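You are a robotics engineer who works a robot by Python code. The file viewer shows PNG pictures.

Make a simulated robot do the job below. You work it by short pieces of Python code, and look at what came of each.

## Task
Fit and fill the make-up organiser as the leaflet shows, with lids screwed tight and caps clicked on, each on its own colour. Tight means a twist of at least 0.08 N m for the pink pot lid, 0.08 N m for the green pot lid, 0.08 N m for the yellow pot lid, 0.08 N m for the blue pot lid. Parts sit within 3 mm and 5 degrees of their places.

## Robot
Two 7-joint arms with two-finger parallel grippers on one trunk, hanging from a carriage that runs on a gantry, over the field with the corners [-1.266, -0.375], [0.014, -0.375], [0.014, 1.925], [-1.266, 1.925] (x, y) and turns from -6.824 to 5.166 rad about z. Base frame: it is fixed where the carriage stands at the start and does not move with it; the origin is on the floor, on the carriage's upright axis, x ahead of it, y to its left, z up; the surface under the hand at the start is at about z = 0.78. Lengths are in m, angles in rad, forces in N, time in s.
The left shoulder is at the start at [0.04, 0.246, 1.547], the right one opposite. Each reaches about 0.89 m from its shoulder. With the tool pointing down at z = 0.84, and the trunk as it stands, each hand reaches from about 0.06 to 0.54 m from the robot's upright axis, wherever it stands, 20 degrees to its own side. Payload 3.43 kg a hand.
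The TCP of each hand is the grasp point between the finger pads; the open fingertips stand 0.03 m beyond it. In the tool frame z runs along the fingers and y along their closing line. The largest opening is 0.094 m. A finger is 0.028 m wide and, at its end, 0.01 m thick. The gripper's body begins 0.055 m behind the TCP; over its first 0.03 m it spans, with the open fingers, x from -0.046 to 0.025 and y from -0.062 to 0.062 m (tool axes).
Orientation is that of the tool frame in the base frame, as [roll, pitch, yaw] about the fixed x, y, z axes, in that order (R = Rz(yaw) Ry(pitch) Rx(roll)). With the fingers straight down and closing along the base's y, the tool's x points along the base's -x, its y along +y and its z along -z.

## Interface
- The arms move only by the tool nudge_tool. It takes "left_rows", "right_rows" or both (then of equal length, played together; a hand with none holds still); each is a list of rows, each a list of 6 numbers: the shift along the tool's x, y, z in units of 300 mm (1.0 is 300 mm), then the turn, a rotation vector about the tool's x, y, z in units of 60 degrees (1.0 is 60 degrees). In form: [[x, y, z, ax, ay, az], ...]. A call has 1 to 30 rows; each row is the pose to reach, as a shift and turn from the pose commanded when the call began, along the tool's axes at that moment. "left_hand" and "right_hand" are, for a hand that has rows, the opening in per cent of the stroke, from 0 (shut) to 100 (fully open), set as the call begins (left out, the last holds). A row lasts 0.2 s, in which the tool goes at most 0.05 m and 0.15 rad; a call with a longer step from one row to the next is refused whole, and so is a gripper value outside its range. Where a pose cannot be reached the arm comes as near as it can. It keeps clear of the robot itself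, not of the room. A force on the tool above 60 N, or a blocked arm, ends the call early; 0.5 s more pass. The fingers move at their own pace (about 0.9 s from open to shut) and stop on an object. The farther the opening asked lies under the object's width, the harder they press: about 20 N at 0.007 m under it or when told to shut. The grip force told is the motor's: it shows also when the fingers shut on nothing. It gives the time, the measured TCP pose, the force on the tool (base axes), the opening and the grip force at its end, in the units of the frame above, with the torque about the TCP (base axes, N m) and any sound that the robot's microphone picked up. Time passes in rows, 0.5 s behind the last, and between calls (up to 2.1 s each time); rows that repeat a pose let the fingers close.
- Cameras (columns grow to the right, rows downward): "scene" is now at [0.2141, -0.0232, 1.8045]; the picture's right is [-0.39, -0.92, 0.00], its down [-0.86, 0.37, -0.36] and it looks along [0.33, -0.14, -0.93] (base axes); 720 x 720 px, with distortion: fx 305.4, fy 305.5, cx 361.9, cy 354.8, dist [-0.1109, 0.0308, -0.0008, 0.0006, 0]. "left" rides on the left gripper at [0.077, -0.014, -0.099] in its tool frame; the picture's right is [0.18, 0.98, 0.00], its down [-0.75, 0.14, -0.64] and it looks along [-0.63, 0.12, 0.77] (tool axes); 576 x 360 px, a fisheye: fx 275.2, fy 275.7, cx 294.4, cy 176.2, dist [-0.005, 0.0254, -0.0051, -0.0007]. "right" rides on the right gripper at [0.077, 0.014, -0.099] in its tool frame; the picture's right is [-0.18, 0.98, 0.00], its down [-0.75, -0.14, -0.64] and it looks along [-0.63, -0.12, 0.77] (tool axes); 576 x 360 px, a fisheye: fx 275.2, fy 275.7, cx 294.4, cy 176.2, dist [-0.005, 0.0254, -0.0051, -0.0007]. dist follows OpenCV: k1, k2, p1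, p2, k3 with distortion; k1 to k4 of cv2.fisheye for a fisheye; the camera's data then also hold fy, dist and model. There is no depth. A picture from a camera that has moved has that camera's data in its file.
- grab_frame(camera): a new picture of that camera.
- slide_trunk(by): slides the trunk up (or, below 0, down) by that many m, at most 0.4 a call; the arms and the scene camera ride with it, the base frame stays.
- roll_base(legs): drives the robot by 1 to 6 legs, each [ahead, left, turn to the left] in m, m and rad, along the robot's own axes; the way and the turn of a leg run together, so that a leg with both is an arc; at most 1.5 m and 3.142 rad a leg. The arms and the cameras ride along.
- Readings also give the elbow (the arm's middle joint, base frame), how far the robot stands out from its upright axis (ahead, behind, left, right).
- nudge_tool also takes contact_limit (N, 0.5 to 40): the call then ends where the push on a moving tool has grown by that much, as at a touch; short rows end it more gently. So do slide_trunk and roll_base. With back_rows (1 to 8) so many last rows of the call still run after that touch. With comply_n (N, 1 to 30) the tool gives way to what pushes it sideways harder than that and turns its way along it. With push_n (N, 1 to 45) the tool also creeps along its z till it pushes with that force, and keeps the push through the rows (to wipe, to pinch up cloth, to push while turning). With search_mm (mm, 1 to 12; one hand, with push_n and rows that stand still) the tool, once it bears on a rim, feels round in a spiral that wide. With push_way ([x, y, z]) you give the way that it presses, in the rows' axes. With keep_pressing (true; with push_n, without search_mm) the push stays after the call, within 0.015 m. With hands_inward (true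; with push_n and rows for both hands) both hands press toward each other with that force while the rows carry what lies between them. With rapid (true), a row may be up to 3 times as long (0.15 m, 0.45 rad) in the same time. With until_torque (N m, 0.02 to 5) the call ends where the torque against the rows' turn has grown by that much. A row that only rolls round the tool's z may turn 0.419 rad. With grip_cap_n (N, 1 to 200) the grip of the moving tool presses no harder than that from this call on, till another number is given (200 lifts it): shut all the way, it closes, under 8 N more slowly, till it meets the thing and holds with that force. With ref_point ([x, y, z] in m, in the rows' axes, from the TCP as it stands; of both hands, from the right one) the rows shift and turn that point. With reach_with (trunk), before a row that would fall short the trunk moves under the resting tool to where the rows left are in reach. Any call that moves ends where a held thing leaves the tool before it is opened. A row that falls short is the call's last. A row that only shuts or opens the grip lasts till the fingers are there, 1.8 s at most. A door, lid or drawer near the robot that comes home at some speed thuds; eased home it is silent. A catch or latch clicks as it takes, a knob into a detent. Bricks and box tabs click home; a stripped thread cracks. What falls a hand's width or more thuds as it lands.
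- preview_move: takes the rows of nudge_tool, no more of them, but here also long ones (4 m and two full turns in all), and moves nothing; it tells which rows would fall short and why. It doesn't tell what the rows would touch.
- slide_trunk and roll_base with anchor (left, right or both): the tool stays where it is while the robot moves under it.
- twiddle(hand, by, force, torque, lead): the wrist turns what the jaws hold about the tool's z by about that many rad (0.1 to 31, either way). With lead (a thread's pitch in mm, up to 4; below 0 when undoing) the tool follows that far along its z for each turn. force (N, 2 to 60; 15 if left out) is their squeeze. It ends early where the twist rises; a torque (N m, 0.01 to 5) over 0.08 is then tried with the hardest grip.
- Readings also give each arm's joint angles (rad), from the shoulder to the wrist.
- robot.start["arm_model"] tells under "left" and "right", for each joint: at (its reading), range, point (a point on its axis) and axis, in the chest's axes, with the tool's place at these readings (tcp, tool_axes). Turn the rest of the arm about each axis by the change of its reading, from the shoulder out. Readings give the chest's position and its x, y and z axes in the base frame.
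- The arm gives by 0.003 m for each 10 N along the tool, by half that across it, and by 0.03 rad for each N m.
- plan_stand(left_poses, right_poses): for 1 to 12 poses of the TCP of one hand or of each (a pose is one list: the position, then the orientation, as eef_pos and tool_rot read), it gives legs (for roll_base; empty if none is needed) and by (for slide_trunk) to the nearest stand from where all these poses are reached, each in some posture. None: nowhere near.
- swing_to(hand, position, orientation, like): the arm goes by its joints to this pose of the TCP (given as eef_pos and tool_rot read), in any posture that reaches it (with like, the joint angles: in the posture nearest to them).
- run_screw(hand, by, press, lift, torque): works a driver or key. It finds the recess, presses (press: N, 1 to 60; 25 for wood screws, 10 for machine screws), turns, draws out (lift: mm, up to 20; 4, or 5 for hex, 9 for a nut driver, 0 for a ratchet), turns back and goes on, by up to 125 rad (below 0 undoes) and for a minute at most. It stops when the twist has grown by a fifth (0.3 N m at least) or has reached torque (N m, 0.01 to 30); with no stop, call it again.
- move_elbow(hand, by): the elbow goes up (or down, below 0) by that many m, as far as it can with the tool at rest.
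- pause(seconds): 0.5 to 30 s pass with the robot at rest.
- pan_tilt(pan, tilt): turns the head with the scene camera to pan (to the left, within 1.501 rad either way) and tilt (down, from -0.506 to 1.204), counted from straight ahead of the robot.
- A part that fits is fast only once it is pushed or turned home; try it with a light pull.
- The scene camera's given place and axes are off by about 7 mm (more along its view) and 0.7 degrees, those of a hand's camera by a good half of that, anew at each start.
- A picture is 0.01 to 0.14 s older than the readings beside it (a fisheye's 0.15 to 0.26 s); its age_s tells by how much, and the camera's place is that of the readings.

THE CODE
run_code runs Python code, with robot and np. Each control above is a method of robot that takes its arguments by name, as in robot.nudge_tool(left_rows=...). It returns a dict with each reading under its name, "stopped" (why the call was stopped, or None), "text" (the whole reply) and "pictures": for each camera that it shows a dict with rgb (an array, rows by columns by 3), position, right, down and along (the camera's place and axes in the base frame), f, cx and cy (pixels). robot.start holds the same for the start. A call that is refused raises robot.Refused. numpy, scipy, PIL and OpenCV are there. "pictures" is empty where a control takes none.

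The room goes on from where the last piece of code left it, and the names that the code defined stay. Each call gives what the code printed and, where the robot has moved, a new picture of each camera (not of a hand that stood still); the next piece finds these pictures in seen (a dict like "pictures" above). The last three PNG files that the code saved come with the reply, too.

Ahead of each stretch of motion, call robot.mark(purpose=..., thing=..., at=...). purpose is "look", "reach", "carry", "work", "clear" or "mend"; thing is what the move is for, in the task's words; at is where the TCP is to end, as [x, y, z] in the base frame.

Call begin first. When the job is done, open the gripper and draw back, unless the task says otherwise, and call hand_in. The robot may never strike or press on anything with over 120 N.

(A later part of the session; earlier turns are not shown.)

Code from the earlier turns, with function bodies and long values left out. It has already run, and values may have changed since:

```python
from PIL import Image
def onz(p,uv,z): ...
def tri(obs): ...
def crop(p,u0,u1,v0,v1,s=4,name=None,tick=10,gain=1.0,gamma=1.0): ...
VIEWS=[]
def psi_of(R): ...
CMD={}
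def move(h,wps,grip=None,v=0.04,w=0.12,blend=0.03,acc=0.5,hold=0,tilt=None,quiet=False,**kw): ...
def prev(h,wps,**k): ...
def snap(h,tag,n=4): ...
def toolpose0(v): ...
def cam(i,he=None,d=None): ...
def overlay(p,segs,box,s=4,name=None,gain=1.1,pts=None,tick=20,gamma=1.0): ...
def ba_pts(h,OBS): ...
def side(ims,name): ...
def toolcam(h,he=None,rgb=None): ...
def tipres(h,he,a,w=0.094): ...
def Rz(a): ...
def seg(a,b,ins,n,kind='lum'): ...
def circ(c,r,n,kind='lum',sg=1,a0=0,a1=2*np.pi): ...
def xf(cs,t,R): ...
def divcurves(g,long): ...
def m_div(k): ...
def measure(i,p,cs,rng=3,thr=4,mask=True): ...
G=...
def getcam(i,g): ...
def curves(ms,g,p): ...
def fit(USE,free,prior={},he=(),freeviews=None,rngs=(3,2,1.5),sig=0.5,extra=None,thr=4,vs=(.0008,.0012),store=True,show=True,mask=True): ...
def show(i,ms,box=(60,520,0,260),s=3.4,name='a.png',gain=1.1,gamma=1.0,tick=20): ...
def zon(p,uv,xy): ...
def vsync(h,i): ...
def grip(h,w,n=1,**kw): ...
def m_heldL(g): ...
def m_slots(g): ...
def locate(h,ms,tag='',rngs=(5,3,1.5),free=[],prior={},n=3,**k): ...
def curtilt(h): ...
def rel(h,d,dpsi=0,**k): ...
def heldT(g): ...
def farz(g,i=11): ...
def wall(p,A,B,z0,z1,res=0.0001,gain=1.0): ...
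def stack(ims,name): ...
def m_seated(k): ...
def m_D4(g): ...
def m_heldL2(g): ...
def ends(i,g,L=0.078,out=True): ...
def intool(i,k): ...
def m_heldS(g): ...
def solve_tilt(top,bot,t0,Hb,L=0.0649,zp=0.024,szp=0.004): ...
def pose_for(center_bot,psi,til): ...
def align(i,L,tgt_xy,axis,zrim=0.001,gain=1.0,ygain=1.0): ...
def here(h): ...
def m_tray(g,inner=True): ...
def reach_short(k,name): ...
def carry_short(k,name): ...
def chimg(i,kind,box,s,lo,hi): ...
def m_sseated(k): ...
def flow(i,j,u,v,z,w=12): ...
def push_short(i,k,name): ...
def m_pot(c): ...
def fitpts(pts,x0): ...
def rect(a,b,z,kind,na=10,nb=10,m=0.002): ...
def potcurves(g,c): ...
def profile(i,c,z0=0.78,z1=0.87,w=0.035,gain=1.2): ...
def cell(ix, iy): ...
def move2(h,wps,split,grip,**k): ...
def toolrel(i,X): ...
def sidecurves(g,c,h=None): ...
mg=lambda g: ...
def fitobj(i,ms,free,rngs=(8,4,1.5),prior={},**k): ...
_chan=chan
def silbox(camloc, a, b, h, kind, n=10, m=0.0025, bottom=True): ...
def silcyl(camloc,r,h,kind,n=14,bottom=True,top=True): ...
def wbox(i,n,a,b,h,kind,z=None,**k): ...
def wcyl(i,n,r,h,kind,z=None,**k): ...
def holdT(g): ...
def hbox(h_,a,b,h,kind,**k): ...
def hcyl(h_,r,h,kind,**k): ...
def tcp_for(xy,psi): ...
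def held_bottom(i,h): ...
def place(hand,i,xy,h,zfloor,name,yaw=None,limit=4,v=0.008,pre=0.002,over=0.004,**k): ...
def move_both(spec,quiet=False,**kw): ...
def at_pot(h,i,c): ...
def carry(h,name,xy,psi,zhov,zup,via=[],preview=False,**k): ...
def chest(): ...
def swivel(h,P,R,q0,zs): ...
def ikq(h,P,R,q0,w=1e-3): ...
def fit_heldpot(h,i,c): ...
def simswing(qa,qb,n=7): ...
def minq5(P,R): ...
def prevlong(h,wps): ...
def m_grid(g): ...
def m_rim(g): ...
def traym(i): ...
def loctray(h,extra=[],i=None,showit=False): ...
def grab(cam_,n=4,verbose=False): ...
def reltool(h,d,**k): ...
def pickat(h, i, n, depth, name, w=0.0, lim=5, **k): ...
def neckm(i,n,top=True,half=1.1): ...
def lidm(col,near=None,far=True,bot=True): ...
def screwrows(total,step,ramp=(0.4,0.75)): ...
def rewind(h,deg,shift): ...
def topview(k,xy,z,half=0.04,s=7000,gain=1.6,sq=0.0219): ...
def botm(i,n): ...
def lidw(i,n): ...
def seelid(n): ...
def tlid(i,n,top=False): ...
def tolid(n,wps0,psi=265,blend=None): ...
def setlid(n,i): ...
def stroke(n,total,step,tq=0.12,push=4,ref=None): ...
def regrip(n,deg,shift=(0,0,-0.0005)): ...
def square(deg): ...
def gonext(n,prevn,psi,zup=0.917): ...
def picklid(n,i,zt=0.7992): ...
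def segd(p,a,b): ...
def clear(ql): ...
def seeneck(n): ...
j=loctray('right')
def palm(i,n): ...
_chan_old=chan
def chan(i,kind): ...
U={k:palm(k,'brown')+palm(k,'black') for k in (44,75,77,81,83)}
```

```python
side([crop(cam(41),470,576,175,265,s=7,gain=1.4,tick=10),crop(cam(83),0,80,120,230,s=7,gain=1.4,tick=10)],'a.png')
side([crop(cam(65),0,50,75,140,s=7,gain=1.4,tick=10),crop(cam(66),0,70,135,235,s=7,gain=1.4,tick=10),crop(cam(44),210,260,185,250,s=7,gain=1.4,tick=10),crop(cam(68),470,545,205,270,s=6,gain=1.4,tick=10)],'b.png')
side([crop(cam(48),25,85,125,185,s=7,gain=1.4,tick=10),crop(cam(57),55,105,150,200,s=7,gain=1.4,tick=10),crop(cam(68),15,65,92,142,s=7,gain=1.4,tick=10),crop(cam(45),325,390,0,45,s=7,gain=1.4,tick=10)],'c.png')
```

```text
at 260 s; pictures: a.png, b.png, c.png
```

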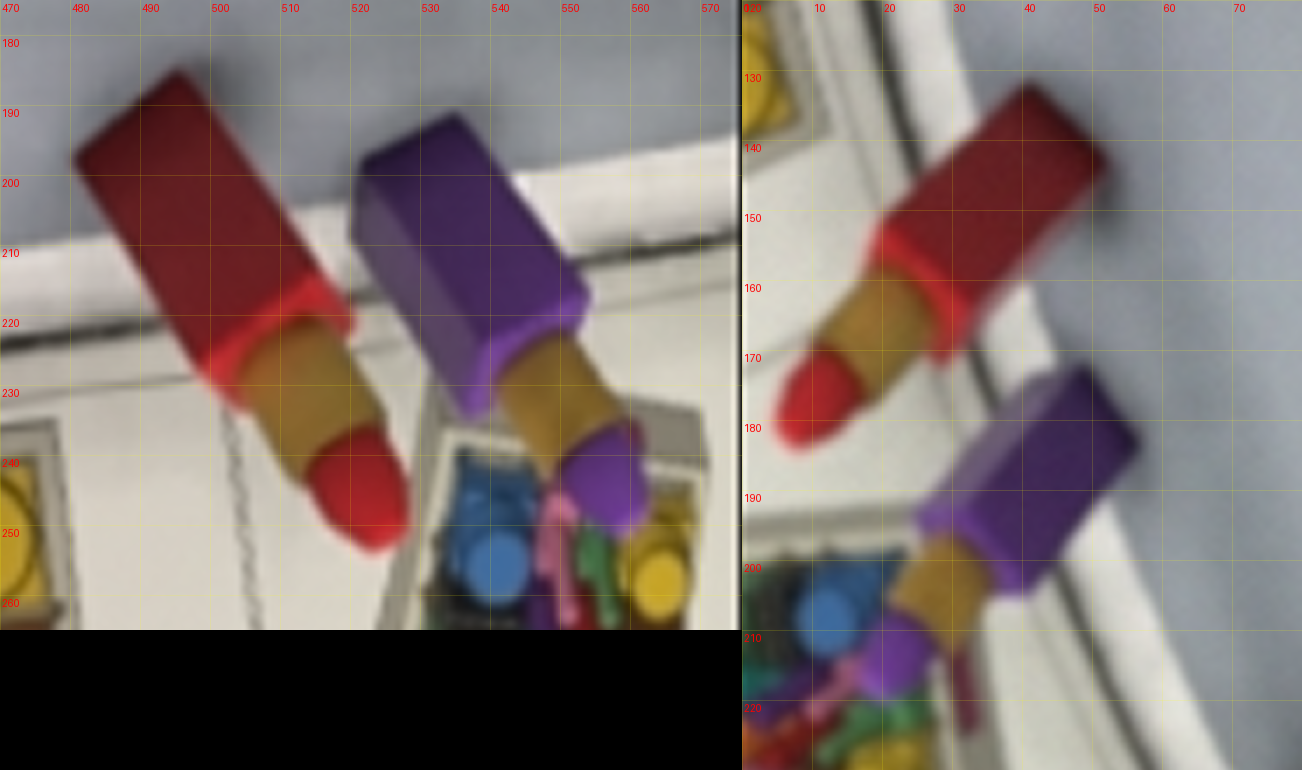

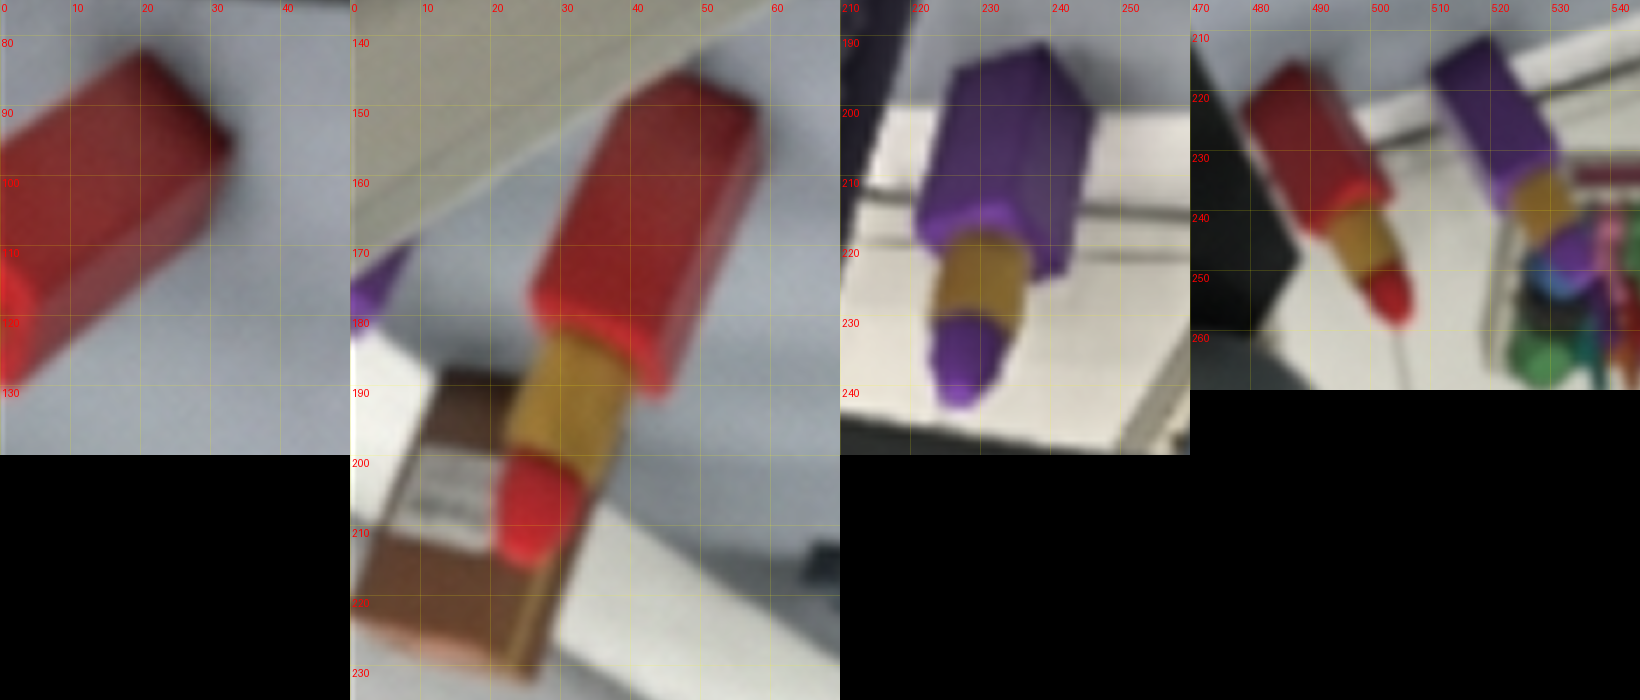

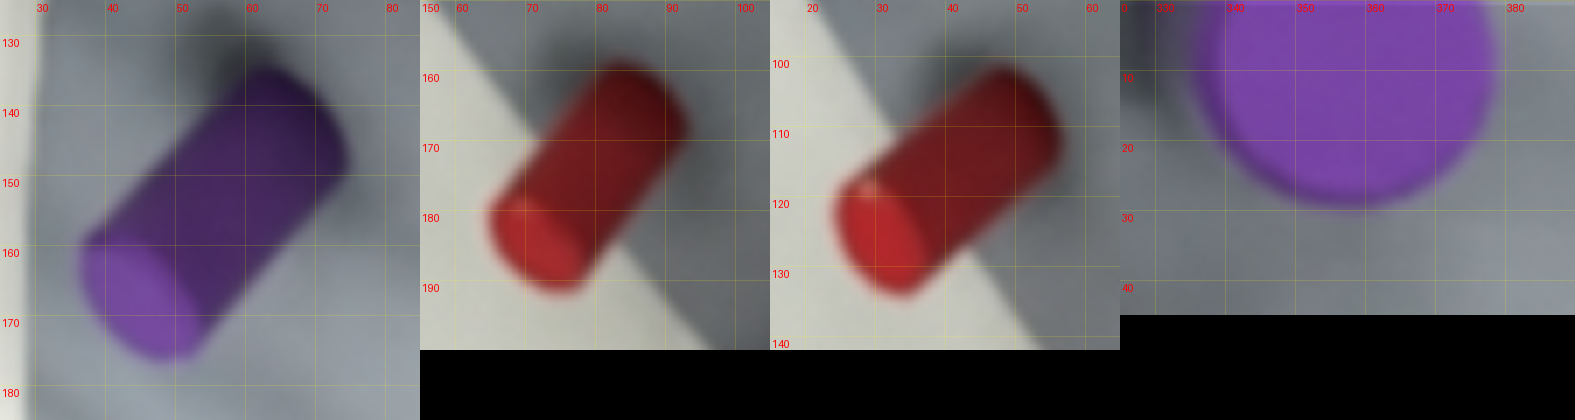

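```python
print('red tip',tri([(cam(41),np.array([524.,251])),(cam(83),np.array([7.,182])),(cam(66),np.array([24.5,214]))]))
print('purple tip',tri([(cam(41),np.array([559.,249])),(cam(83),np.array([19.5,217.5])),(cam(44),np.array([226.5,241]))]))
for k,pts in ((41,[(480.5,198),(495.5,185),(521.5,198),(535,191),(520,209)]),(83,[(41,131.5),(52,143),(48.5,172),(57,183.5),(41,174)])):
    print(k,np.round(onz(cam(k),np.array(pts,float),0.7875),4))
print('red cap',tri([(cam(57),np.array([71.,185])),(cam(68),np.array([30.,126])),(cam(74),np.array([35.,197]))]))
print('purple cap',tri([(cam(48),np.array([45.,167.5])),(cam(45),np.array([358.,7]))]))
```

```text
red tip (array([ 0.34934874, -0.34118092,  0.85383468]), [array([ 1.1, -0.4]), array([-0.1, -1.6]), array([-0.7,  0.6])])
purple tip (array([ 0.40752793, -0.35494167,  0.85295197]), [array([ 0.7, -1.3]), array([ 0.2, -0.8]), array([-0.2,  1.6])])
41 [[ 0.3399 -0.3464  0.7875]
 [ 0.3514 -0.3316  0.7875]
 [ 0.399  -0.3538  0.7875]
 [ 0.4153 -0.3461  0.7875]
 [ 0.4071 -0.3711  0.7875]]
83 [[ 0.3408 -0.347   0.7875]
 [ 0.3526 -0.3335  0.7875]
 [ 0.4001 -0.3557  0.7875]
 [ 0.4162 -0.3471  0.7875]
 [ 0.4084 -0.3723  0.7875]]
red cap (array([-0.11542859, -0.03642396,  0.81465687]), [array([ 0.5, -0.6]), array([0.2, 0.4]), array([-0.6,  0.2])])
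purple cap (array([-0.09225405, -0.23171878,  0.82178255]), [array([0.5, 0.9]), array([-1.6, -1. ])])
at 260 s; pictures: none, as the robot has not moved
```

```python
G.update(ka=0.009,kh=0.037,kz=0.8245,redKx=0.353,redKy=-0.346,redKa=np.radians(50),purpleKx=0.4115,purpleKy=-0.3595,purpleKa=np.radians(27),
         cr=0.0093,ch=0.034,cz=0.8215,redCx=-0.109,redCy=-0.035,purpleCx=-0.093,purpleCy=-0.232)
def lipm(i,n): return [wbox(i,n+'K','ka','ka','kh','n:'+n,z='kz',m=0.002)]
def capm(i,n): return [wcyl(i,n+'C','cr','ch','n:'+n,z='cz')]
U={41:lipm(41,'red')+lipm(41,'purple'),83:lipm(83,'red')+lipm(83,'purple'),66:lipm(66,'red'),44:lipm(44,'purple'),68:lipm(68,'red')+lipm(68,'purple')}
fit(U,[n+'K'+k for n in ('red','purple') for k in 'xya']+['ka','kh','kz'],rngs=(5,3,1.5),thr=2,freeviews=[41,66,44],vs=(.0015,.0015))
V={48:capm(48,'purple'),45:capm(45,'purple'),55:capm(55,'purple'),56:capm(56,'purple'),81:capm(81,'purple'),57:capm(57,'red'),58:capm(58,'red'),68:capm(68,'red'),69:capm(69,'red'),74:capm(74,'red'),59:capm(59,'purple')}
fit(V,[n+'C'+k for n in ('red','purple') for k in 'xy']+['cr','ch','cz'],rngs=(5,3,1.5),thr=2,freeviews=[48,45],vs=(.0015,.0015))
side([show(41,U[41],box=(470,576,175,265),s=7,name=None,gain=1.4),show(83,U[83],box=(0,80,120,230),s=7,name=None,gain=1.4)],'a.png')
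side([show(48,V[48],box=(25,85,125,185),s=7,name=None,gain=1.4),show(57,V[57],box=(55,105,150,200),s=7,name=None,gain=1.4),show(68,V[68],box=(15,65,92,142),s=7,name=None,gain=1.4)],'b.png')
```

```text
redKx 351.39(0.66) redKy -343.03(0.80) redKa 886.43(13.35) purpleKx 409.19(0.86) purpleKy -356.87(0.86) purpleKa 405.51(24.79) ka 8.82(0.07) kh 35.37(0.26) kz 825.29(0.55)
 view 41 n 86 mad 0.18 d [ 4.4 -0.3 -1.6 -0.2  0.8  0.1]
 view 83 n 83 mad 0.16 d 
 view 66 n 35 mad 0.26 d [ 0.8  1.4  3.6  0.2 -0.9  0.3]
 view 44 n 33 mad 0.16 d [ 1.8 -1.3  0.8 -0.3 -0.1  0.4]
 view 68 n 0 mad -1.00 d 
redCx -106.47(0.55) redCy -33.97(0.15) purpleCx -93.92(0.46) purpleCy -227.46(0.60) cr 8.80(0.07) ch 33.24(0.19) cz 820.60(0.33)
 view 48 n 44 mad 0.10 d [-3.7  1.5 -2.1  0.3 -0.3 -0.8]
 view 45 n 19 mad 0.58 d [-1.7  5.2 -2.1 -0.   0.1  0.3]
 view 55 n 0 mad -1.00 d 
 view 56 n 0 mad -1.00 d 
 view 81 n 0 mad -1.00 d 
 view 57 n 44 mad 0.23 d 
 view 58 n 44 mad 0.20 d 
 view 68 n 31 mad 1.01 d 
 view 69 n 44 mad 0.27 d 
 view 74 n 44 mad 0.63 d 
 view 59 n 34 mad 0.11 d
at 260 s; pictures: a.png, b.png
```

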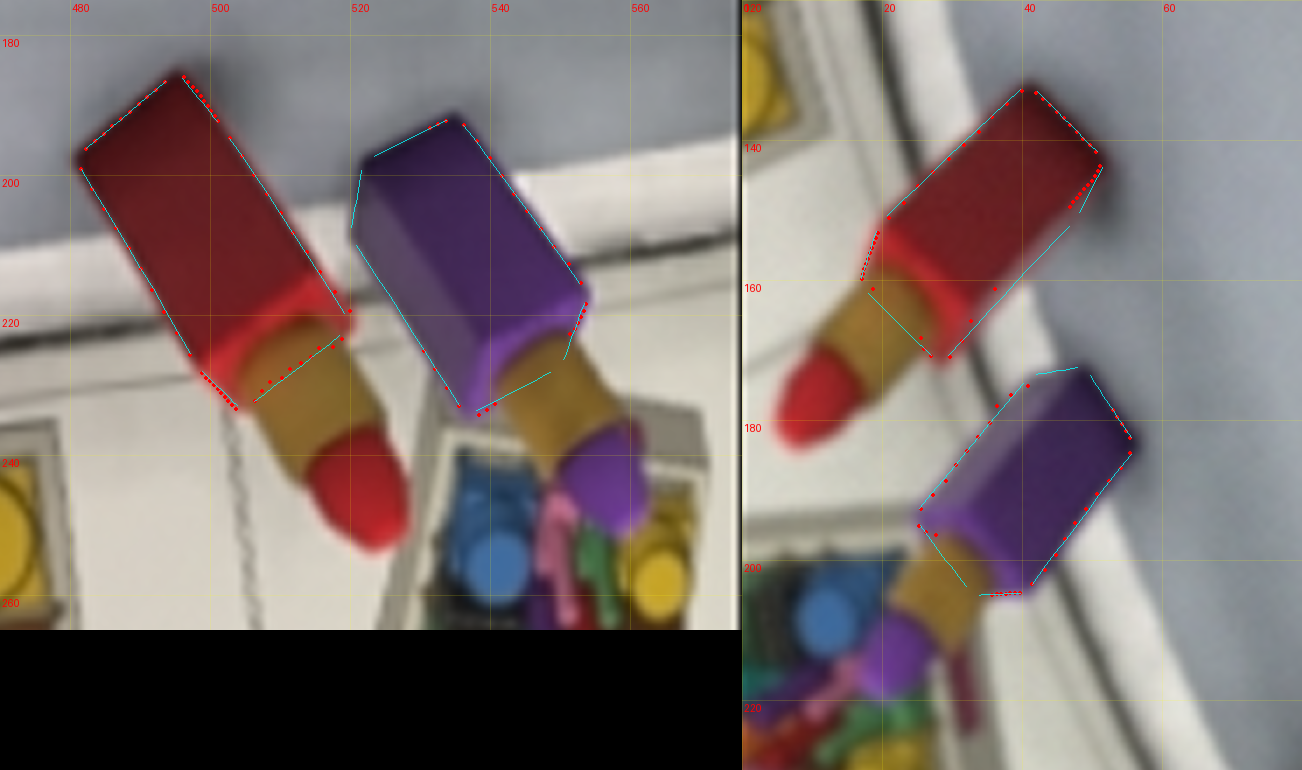

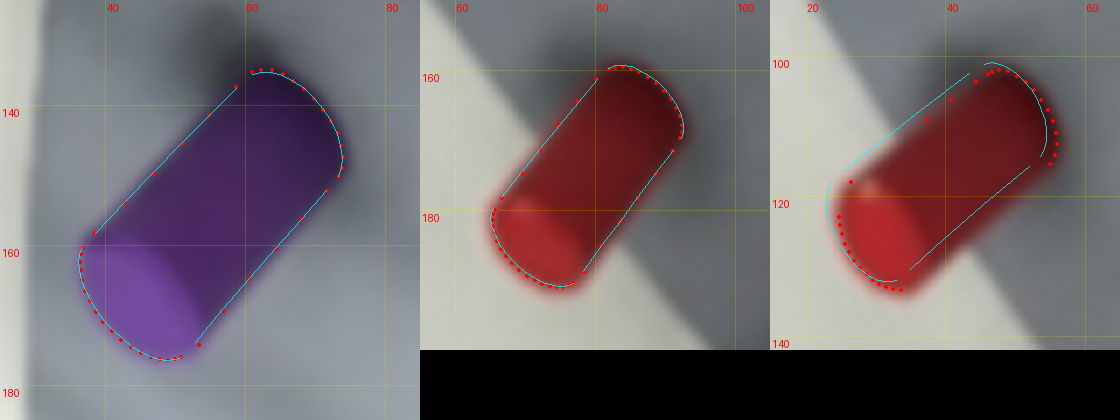

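```python
G.update(ka=0.0091,cr=0.0091)
c=CMD['right']['P'].copy(); rc=(G['redCx'],G['redCy']); bq=(G['brownQx'],G['brownQy'])
spec={'right':([(c[0],c[1],0.9,30),(c[0]-0.04,c[1]+0.007,0.917,28),(rc[0],rc[1],0.905,5),(rc[0],rc[1],0.868,0)],dict(v=0.04,w=0.145,blend=[0.012,0.02,0.03],acc=0.5,hold=1)),
      'left':([(bq[0]+0.004,bq[1]+0.006,0.91,-99.6),(bq[0],bq[1],0.889,-99.6)],dict(v=0.02,acc=0.4,blend=0.015,grip=0.060,delay=4))}
move_both(spec,preview=True)
robot.mark(purpose='clear',thing='pink pot lid',at=[c[0],c[1],0.9])
grip('right',0.056,grip_cap_n=200)
spec['right'][1]['grip']=None
robot.mark(purpose='reach',thing='brown palette',at=[bq[0],bq[1],0.889])
move_both(spec)
iL=snap('left','brown palette hover',3); iR=snap('right','red cap hover',3); print(iL,iR)
ms=palm(iL,'brown'); fitobj(iL,ms,['brownQx','brownQy','brownQa','qz'],prior={'qz':(0.843,0.0015)},thr=2); show(iL,ms)
```

```text
14 every row is in reach
t 261.0 right pos [ 0.2443 -0.0997  0.8709] psi 30.17 err mm [-0.1 -0.1 -0.1] rot mrad [0. 0. 0.] 
  F [-0.6, 0.1, 0.0] M [0.0, 0.01, 0.0] w 0.0557 gf 0.1 q [0.548, -0.157, -1.272, 1.148, -1.379, -1.084, 0.97] elb [-0.0417, -0.1842, 1.1503] chest 1.4278 
  ["right joints allow a turn about the tool's z of: [0.698, -4.712]", 'stops so far: 2']
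t 264.4 right pos [-0.1068 -0.0357  0.8679] psi 0.32 err mm [-0.3 -1.7 -0.1] rot mrad [-5.  2.  6.] 
  F [-0.3, -0.7, -0.2] M [0.01, 0.05, 0.0] w 0.0557 gf 0.0 q [0.843, 0.497, -2.307, 2.142, -0.85, -1.1, 1.941] elb [-0.223, -0.3192, 1.2062] chest 1.4282 
  ["left joints allow a turn about the tool's z of: [4.887, -4.363]", "right joints allow a turn about the tool's z of: [4.712, -5.236]", 'stops so far: 2']
t 264.4 left pos [ 0.4885 -0.2598  0.89  ] psi -99.79 err mm [-0.9 -1.1  1. ] rot mrad [ 2.  1. -3.] 
  F [0.3, -0.1, 0.5] M [-0.03, 0.03, -0.02] w 0.0603 gf 0.0 q [0.305, 0.014, 0.038, 1.257, 0.065, -1.567, -0.752] elb [0.3039, 0.0509, 1.114] chest 1.4282 
  ["left joints allow a turn about the tool's z of: [4.887, -4.363]", "right joints allow a turn about the tool's z of: [4.712, -5.236]", 'stops so far: 2']
85 86
brownQx 489.06(0.06) brownQy -261.78(0.19) brownQa -165.37(7.21) qz 848.05(0.34)
 view 85 n 60 mad 0.17 d
at 264 s; pictures: scene, right, left, a.png
```

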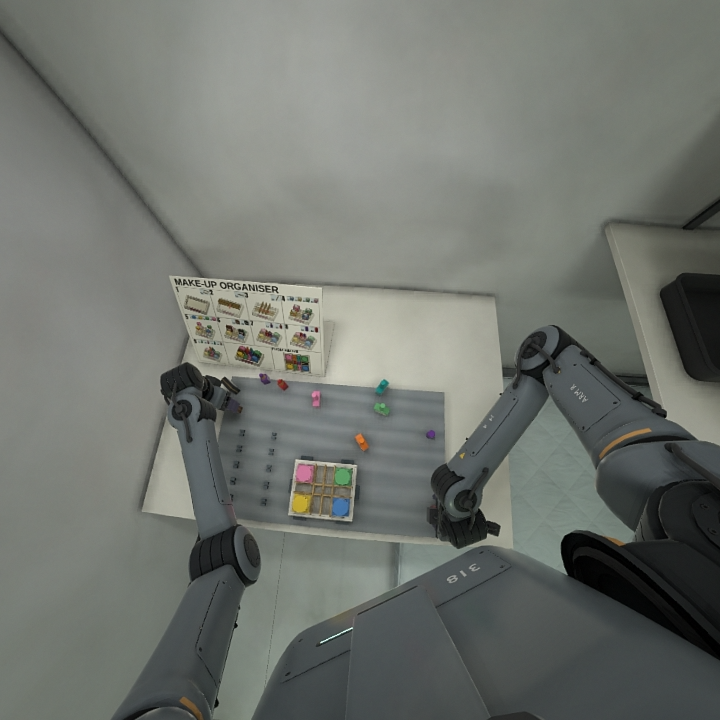

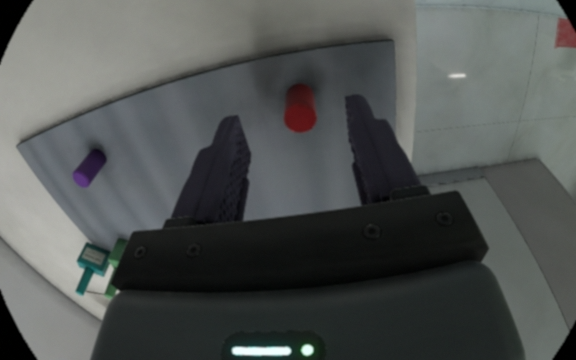

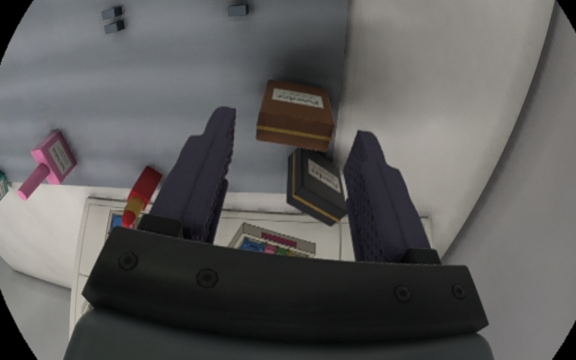

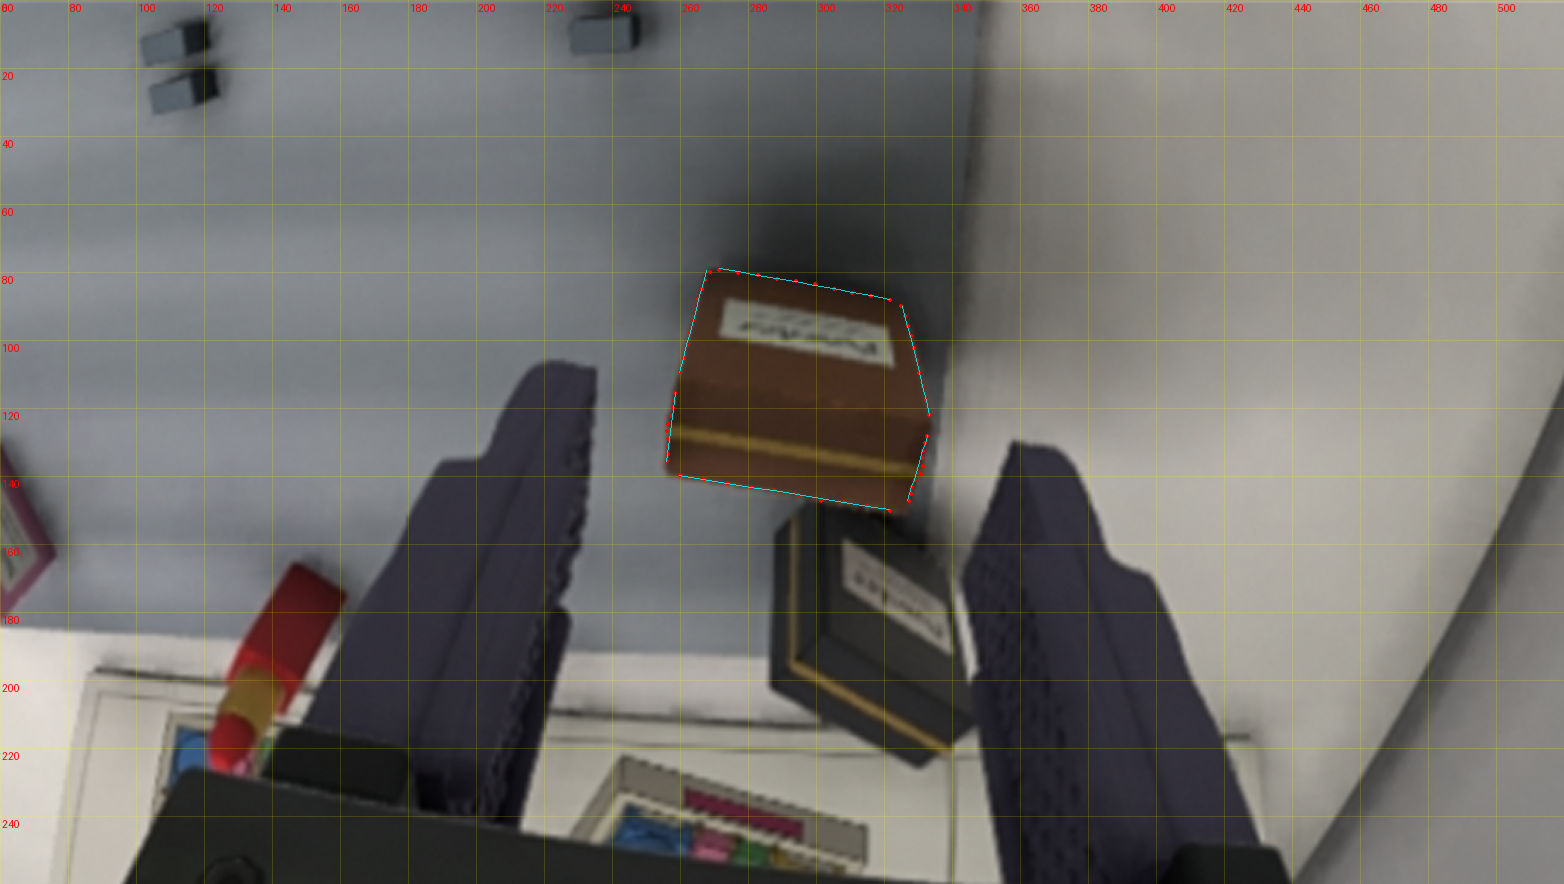

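```python
G.update(qa=0.0213,qb=0.0092,qh=0.0555,qz=0.844)
ms=palm(iL,'brown'); fitobj(iL,ms,['brownQx','brownQy','brownQa','qz','qh'],prior={'qz':(0.8435,0.0015),'qh':(0.0555,0.001)},thr=2)
G['brownQz']=G['qz']
def pickbox(h,i,n,depth,name,yawoff,lim=5):
    p=cam(i); tgt=np.array([G[n+'x'],G[n+'y'],G[n+'z']-depth+0.03]); tgt[:2]-=p['R'][:2,2]*0.02
    e=tgt-p['P']; c=CMD[h]; da=(np.degrees(G[n+'a'])+yawoff-psi_of(p['R'])+180)%360-180; print('correct',np.round(e*1e3,1),'yaw %.2f'%da)
    if abs(da)>8 or np.abs(e[:2]).max()>0.012: raise Exception('check')
    robot.mark(purpose='reach',thing=name,at=list(c['P']+e))
    return move(h,[(*(c['P']+[e[0],e[1],e[2]*0.35]),c['psi']+da),(*(c['P']+e),c['psi']+da)],v=0.015,acc=0.5,blend=0.003,contact_limit=lim)
r=pickbox('left',iL,'brownQ',0.0112,'brown palette',-90)
if not r['stopped']:
    grip('left',0.0)
    i=snap('left','brown gripped',3); print(i)
    G.update(hx=0,hy=0,hz=0.019,ha=0,hp=0,hr=0)
    ms=[hbox('left',G['qb'],G['qa'],G['qh'],'n:brown')]
    fitobj(i,ms,['hx','hy','hz','ha'],prior={'hz':(0.019,0.002)},thr=2)
    show(i,ms,box=(200,400,50,200),s=7,gain=1.5)
```

```text
brownQx 489.09(0.06) brownQy -264.04(0.22) brownQa -166.58(7.11) qz 844.22(0.36) qh 55.29(0.48)
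 view 85 n 60 mad 0.16 d 
correct [  0.5  -3.8 -27.3] yaw 0.22
t 265.9 left pos [ 0.4889 -0.2622  0.8629] psi -99.79 err mm [-1.   0.3  1.2] rot mrad [ 4.  1. -7.] 
  F [-0.2, -0.3, 0.5] M [0.02, 0.02, -0.02] w 0.0603 gf 0.1 q [0.332, 0.01, 0.04, 1.143, 0.059, -1.482, -0.747] elb [0.309, 0.0414, 1.1191] chest 1.4282 
  ["left joints allow a turn about the tool's z of: [4.887, -4.712]", 'stops so far: 2']
t 267.2 left pos [ 0.4889 -0.2624  0.8631] psi -99.79 err mm [-1.   0.1  1.4] rot mrad [ 4.  1. -7.] 
  F [0.7, -0.5, -0.6] M [0.03, 0.01, 0.01] w 0.0428 gf 20.1 q [0.332, 0.01, 0.04, 1.145, 0.059, -1.482, -0.747] elb [0.309, 0.0414, 1.1191] chest 1.4282 
  ["left joints allow a turn about the tool's z of: [4.887, -4.712]", 'stops so far: 2']
87
hx -0.10(0.21) hy -0.02(0.11) hz 19.38(0.33) ha 10.21(7.51)
 view 87 n 40 mad 0.19 d
at 267 s; pictures: scene, left, a.png
```

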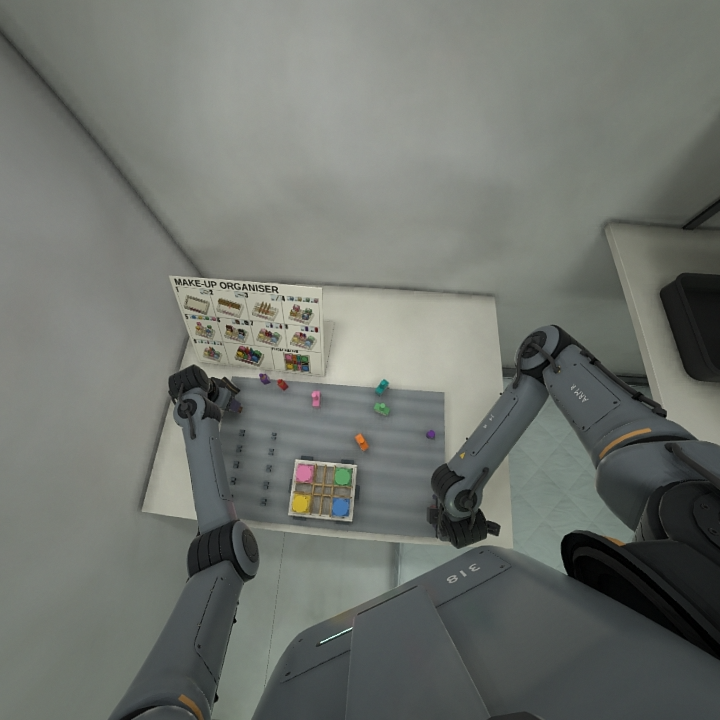

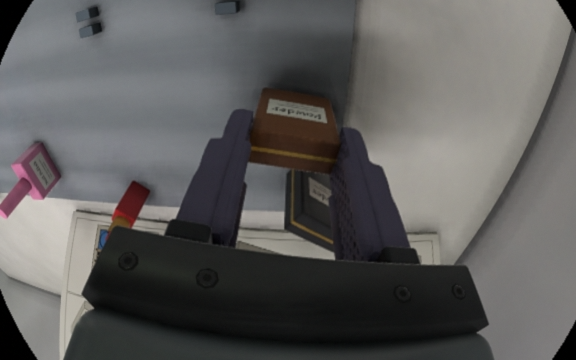

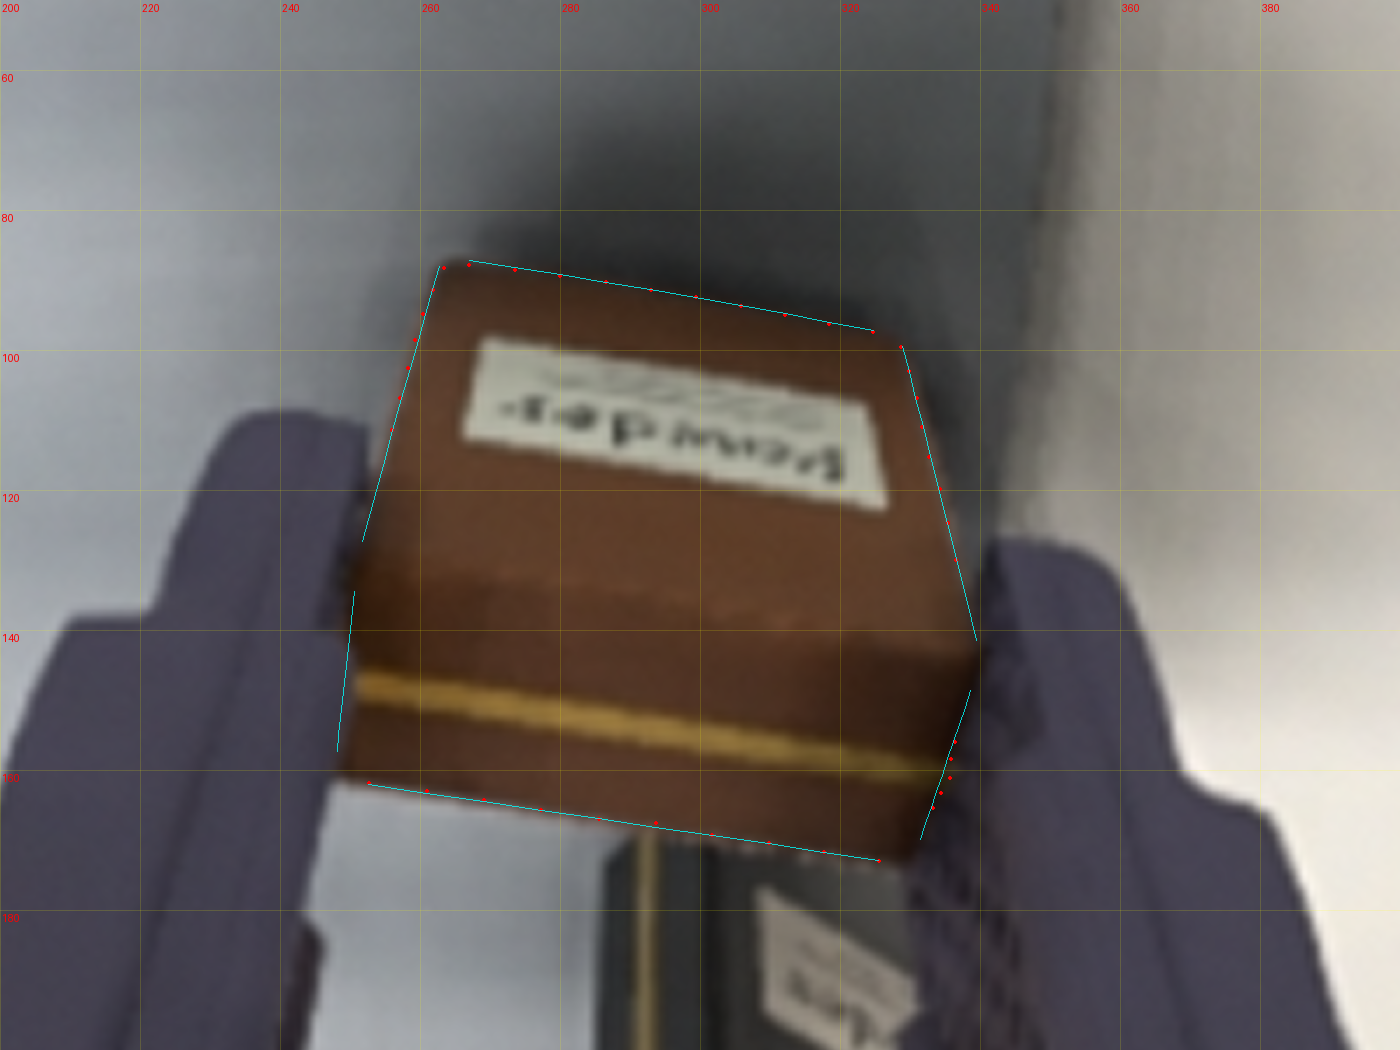

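```python
G.update(hx=-0.0007,hy=0.0,hz=0.0202,ha=0.0,qh=0.0557,qa=0.02145,qb=0.0093)
xy=tcp_for(cell(2,0),-90)
carry('left','brown palette',xy,-90,0.918,0.95,preview=True,hold=1)
carry('left','brown palette',xy,-90,0.918,0.95,hold=1)
i=loctray('left')
ms=[hbox('left',G['qb'],G['qa'],G['qh'],'n:brown')]
fit({i:ms},['hx','hy','hp'],freeviews=[],rngs=(3,1.5),thr=2,store=False)
show(i,traym(i)+ms,box=(140,440,0,230),s=5,gain=1.3)
print(held_bottom(i,G['qh'])[0],cell(2,0))
```

```text
15 every row is in reach
t 272.8 left pos [ 0.2449 -0.0608  0.9201] psi -90.33 err mm [-0.3  1.6  2.1] rot mrad [ 1.  3. -6.] 
  F [0.3, -0.3, -0.5] M [0.02, -0.04, -0.01] w 0.0428 gf 20.0 q [1.075, 0.62, -1.936, 2.091, -1.173, -0.665, 2.498] elb [0.5092, 0.0197, 1.2789] chest 1.4252 
  ["left joints allow a turn about the tool's z of: [5.76, -0.524]", 'stops so far: 2']
 tray -> 88 inliers 98/157 d [ 0.6 -0.5  0.2  0.2 -1.   0.1] P [ 0.2453 -0.0615  0.9205] psi -90.32 z [-1.  2.] vs cmd [0.1 0.9 2.5]
hx -0.74(0.13) hy 0.13(0.10) hp -13.90(3.55)
 view 88 n 37 mad 0.20 d 
[ 0.24517372 -0.06203111  0.84456212] [ 0.24516159 -0.06312   ]
at 273 s; pictures: scene, left, a.png
```

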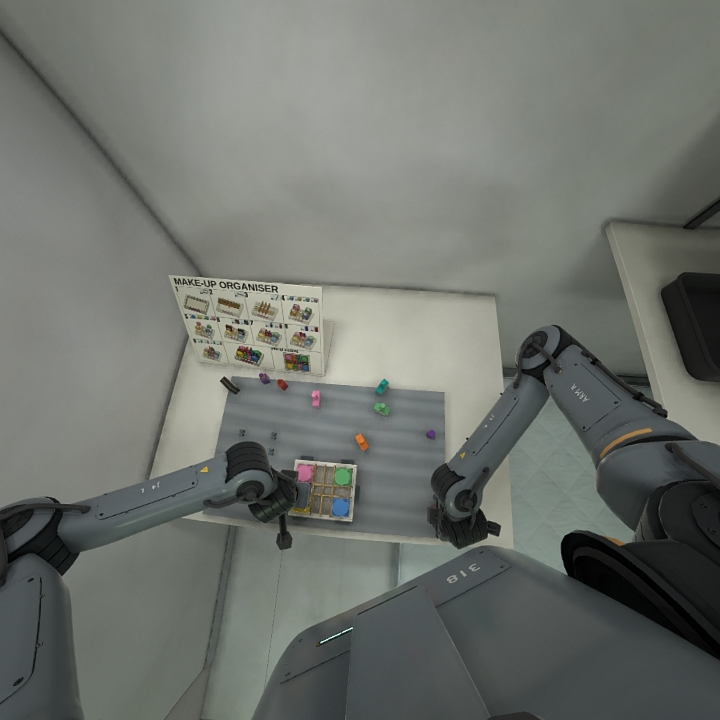

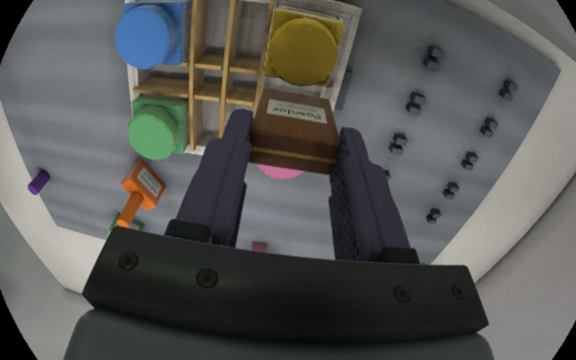

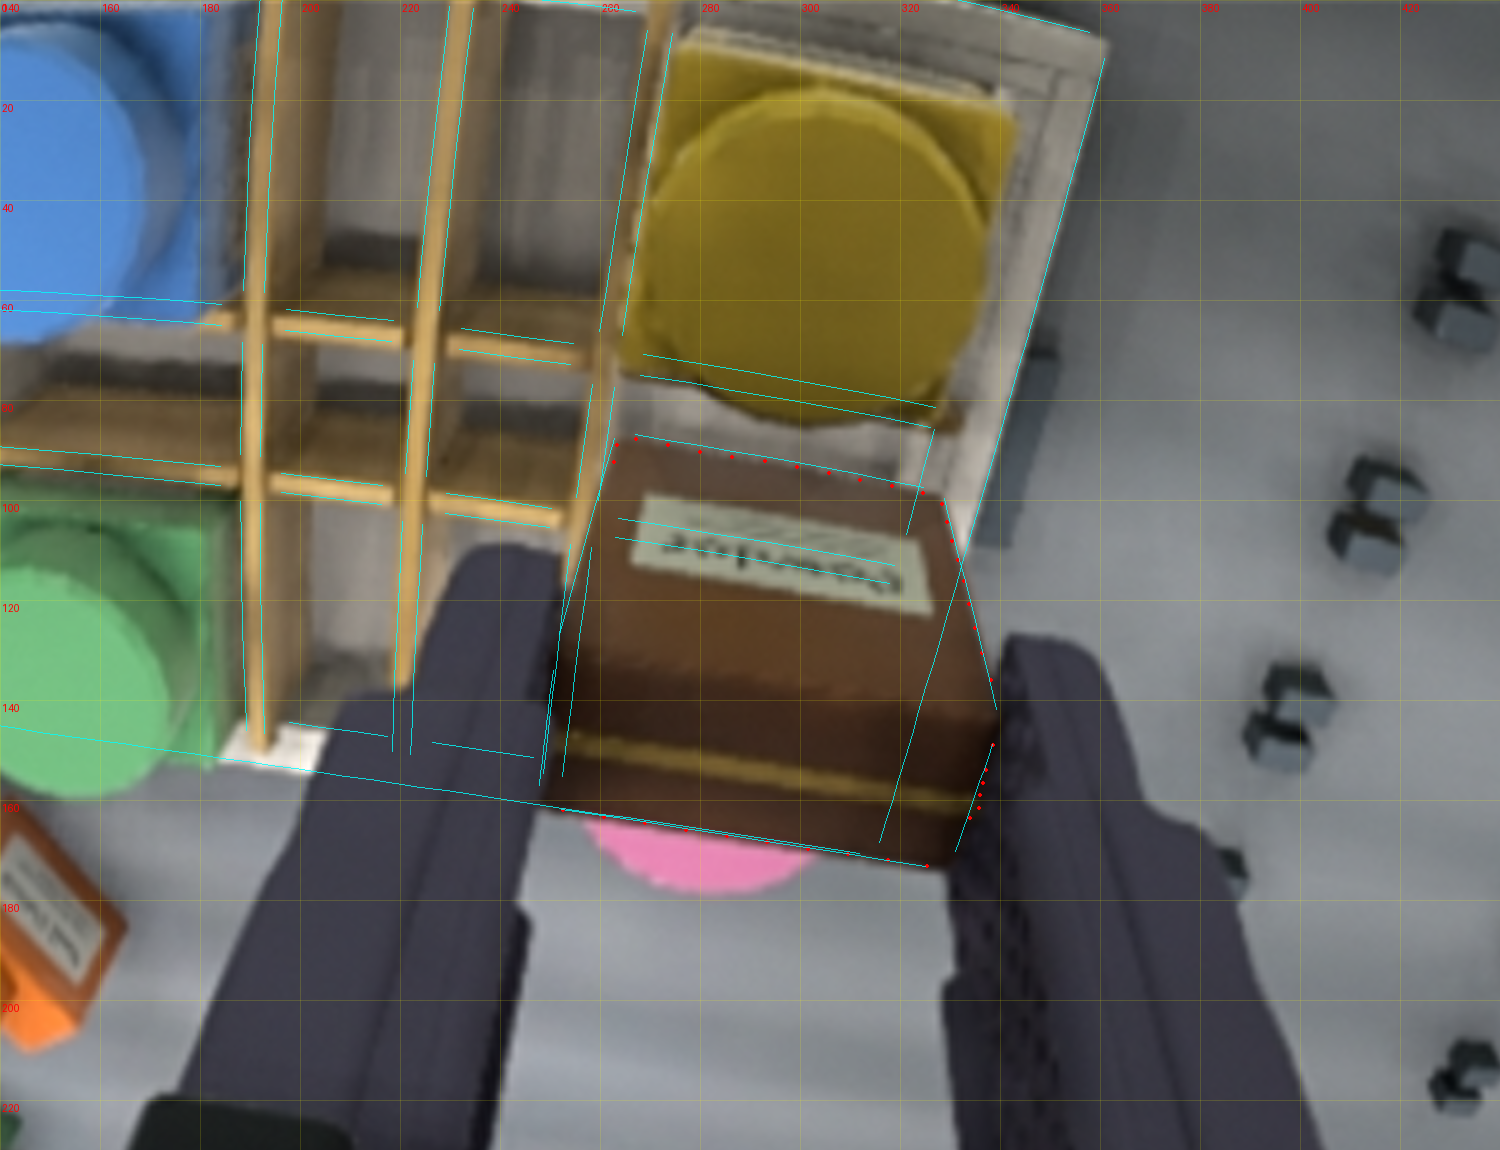

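```python
r=place('left',88,cell(2,0),G['qh'],G['fz'],'brown palette',yaw=90,limit=3,v=0.008,pre=0.005,over=0.004)
i=loctray('left')
fit({i:ms},['hx','hy','hp'],freeviews=[],rngs=(3,1.5),thr=2,store=False)
show(i,traym(i)+ms,box=(140,440,0,230),s=5,gain=1.3)
print(held_bottom(i,G['qh']),cell(2,0))
```

```text
bottom [ 0.2452 -0.062   0.8446] correct [ -0.   -1.1 -49.5] yaw -179.61 up axis [   1.   -2. 1000.]
Traceback (most recent call last):
  File "code141", line 1, in <module>
    r=place('left',88,cell(2,0),G['qh'],G['fz'],'brown palette',yaw=90,limit=3,v=0.008,pre=0.005,over=0.004)
  File "code68", line 11, in place
    r=move(hand,[(*(c['P']+[e[0],e[1],-pre]),c['psi']+da),(*(c['P']+[e[0],e[1],e[2]-over]),c['psi']+da)],v=v,acc=0.3,blend=0.001,tilt=curtilt(hand),contact_limit=limit,**k)
  File "code8", line 53, in move
    r=keep(robot.nudge_tool(**a,**kw),h)
           ~~~~~~~~~~~~~~~~^^^^^^^^^^
Refused: the rows must be a list of 1 to 30 entries
at 273 s; pictures: none, as the robot has not moved
```

```python
def place(hand,i,xy,h,zfloor,name,yaw=None,limit=4,v=0.008,pre=0.002,over=0.004,**k):
    B,Rw=held_bottom(i,h); e=np.r_[np.array(xy)-B[:2],zfloor-B[2]]; da=0
    if yaw is not None: da=(np.degrees(G['ta'])+yaw-np.degrees(np.arctan2(Rw[1,0],Rw[0,0]))+90)%180-90
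    print('bottom',np.round(B,4),'correct',np.round(e*1e3,1),'yaw %.2f'%da,'up axis',np.round(Rw[:,2]*1e3))
    assert abs(da)<8 and np.abs(e[:2]).max()<0.008
    robot.mark(purpose='carry',thing=name,at=list(CMD[hand]['P']+e))
    c=CMD[hand]
    return move(hand,[(*(c['P']+[e[0],e[1],-pre]),c['psi']+da),(*(c['P']+[e[0],e[1],e[2]-over]),c['psi']+da)],v=v,acc=0.3,blend=0.001,tilt=curtilt(hand),contact_limit=limit,**k)
r=place('left',88,cell(2,0),G['qh'],G['fz'],'brown palette',yaw=90,limit=3,v=0.008,pre=0.005,over=0.004)
i=loctray('left')
fit({i:ms},['hx','hy','hp'],freeviews=[],rngs=(3,1.5),thr=2,store=False)
show(i,traym(i)+ms,box=(140,440,0,230),s=5,gain=1.3)
print(held_bottom(i,G['qh']),cell(2,0))
```

```text
bottom [ 0.2452 -0.062   0.8446] correct [ -0.   -1.1 -49.5] yaw 0.39 up axis [   1.   -2. 1000.]
t 275.8 left pos [ 0.244  -0.0641  0.8707] psi -89.82 err mm [-1.1 -0.6  6.2] rot mrad [ 1.  5. -4.] 
  F [-0.1, 0.3, 0.3] M [0.0, 0.02, -0.01] w 0.0428 gf 20.6 q [1.0, 0.597, -1.976, 1.943, -1.012, -0.689, 2.339] elb [0.4995, 0.0288, 1.2585] chest 1.4258 
  ["left joints allow a turn about the tool's z of: [5.585, -0.698]", 'stops so far: 2', "stopped in row 11 (left hand): the force on the tool changed by as much as was asked; the commanded pose now lies on the row's line, as far along as the tool got"]
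 tray -> 89 inliers 87/136 d [ 1.   0.5 -0.5  0.6  0.  -0.5] P [ 0.2461 -0.0627  0.8704] psi -89.81 z [-3.7  1.8] vs cmd [ 2.1  1.4 -0.3]
hx -0.39(0.25) hy 0.15(0.13) hp -64.94(26.26)
 view 89 n 17 mad 0.21 d 
(array([ 0.24579186, -0.06330461,  0.794527  ]), array([[ 0.00333819,  0.99998763,  0.00368847],
       [-0.99999276,  0.00334491, -0.00181577],
       [-0.00182808, -0.00368238,  0.99999155]])) [ 0.24516159 -0.06312   ]
at 276 s; pictures: scene, left, a.png
```

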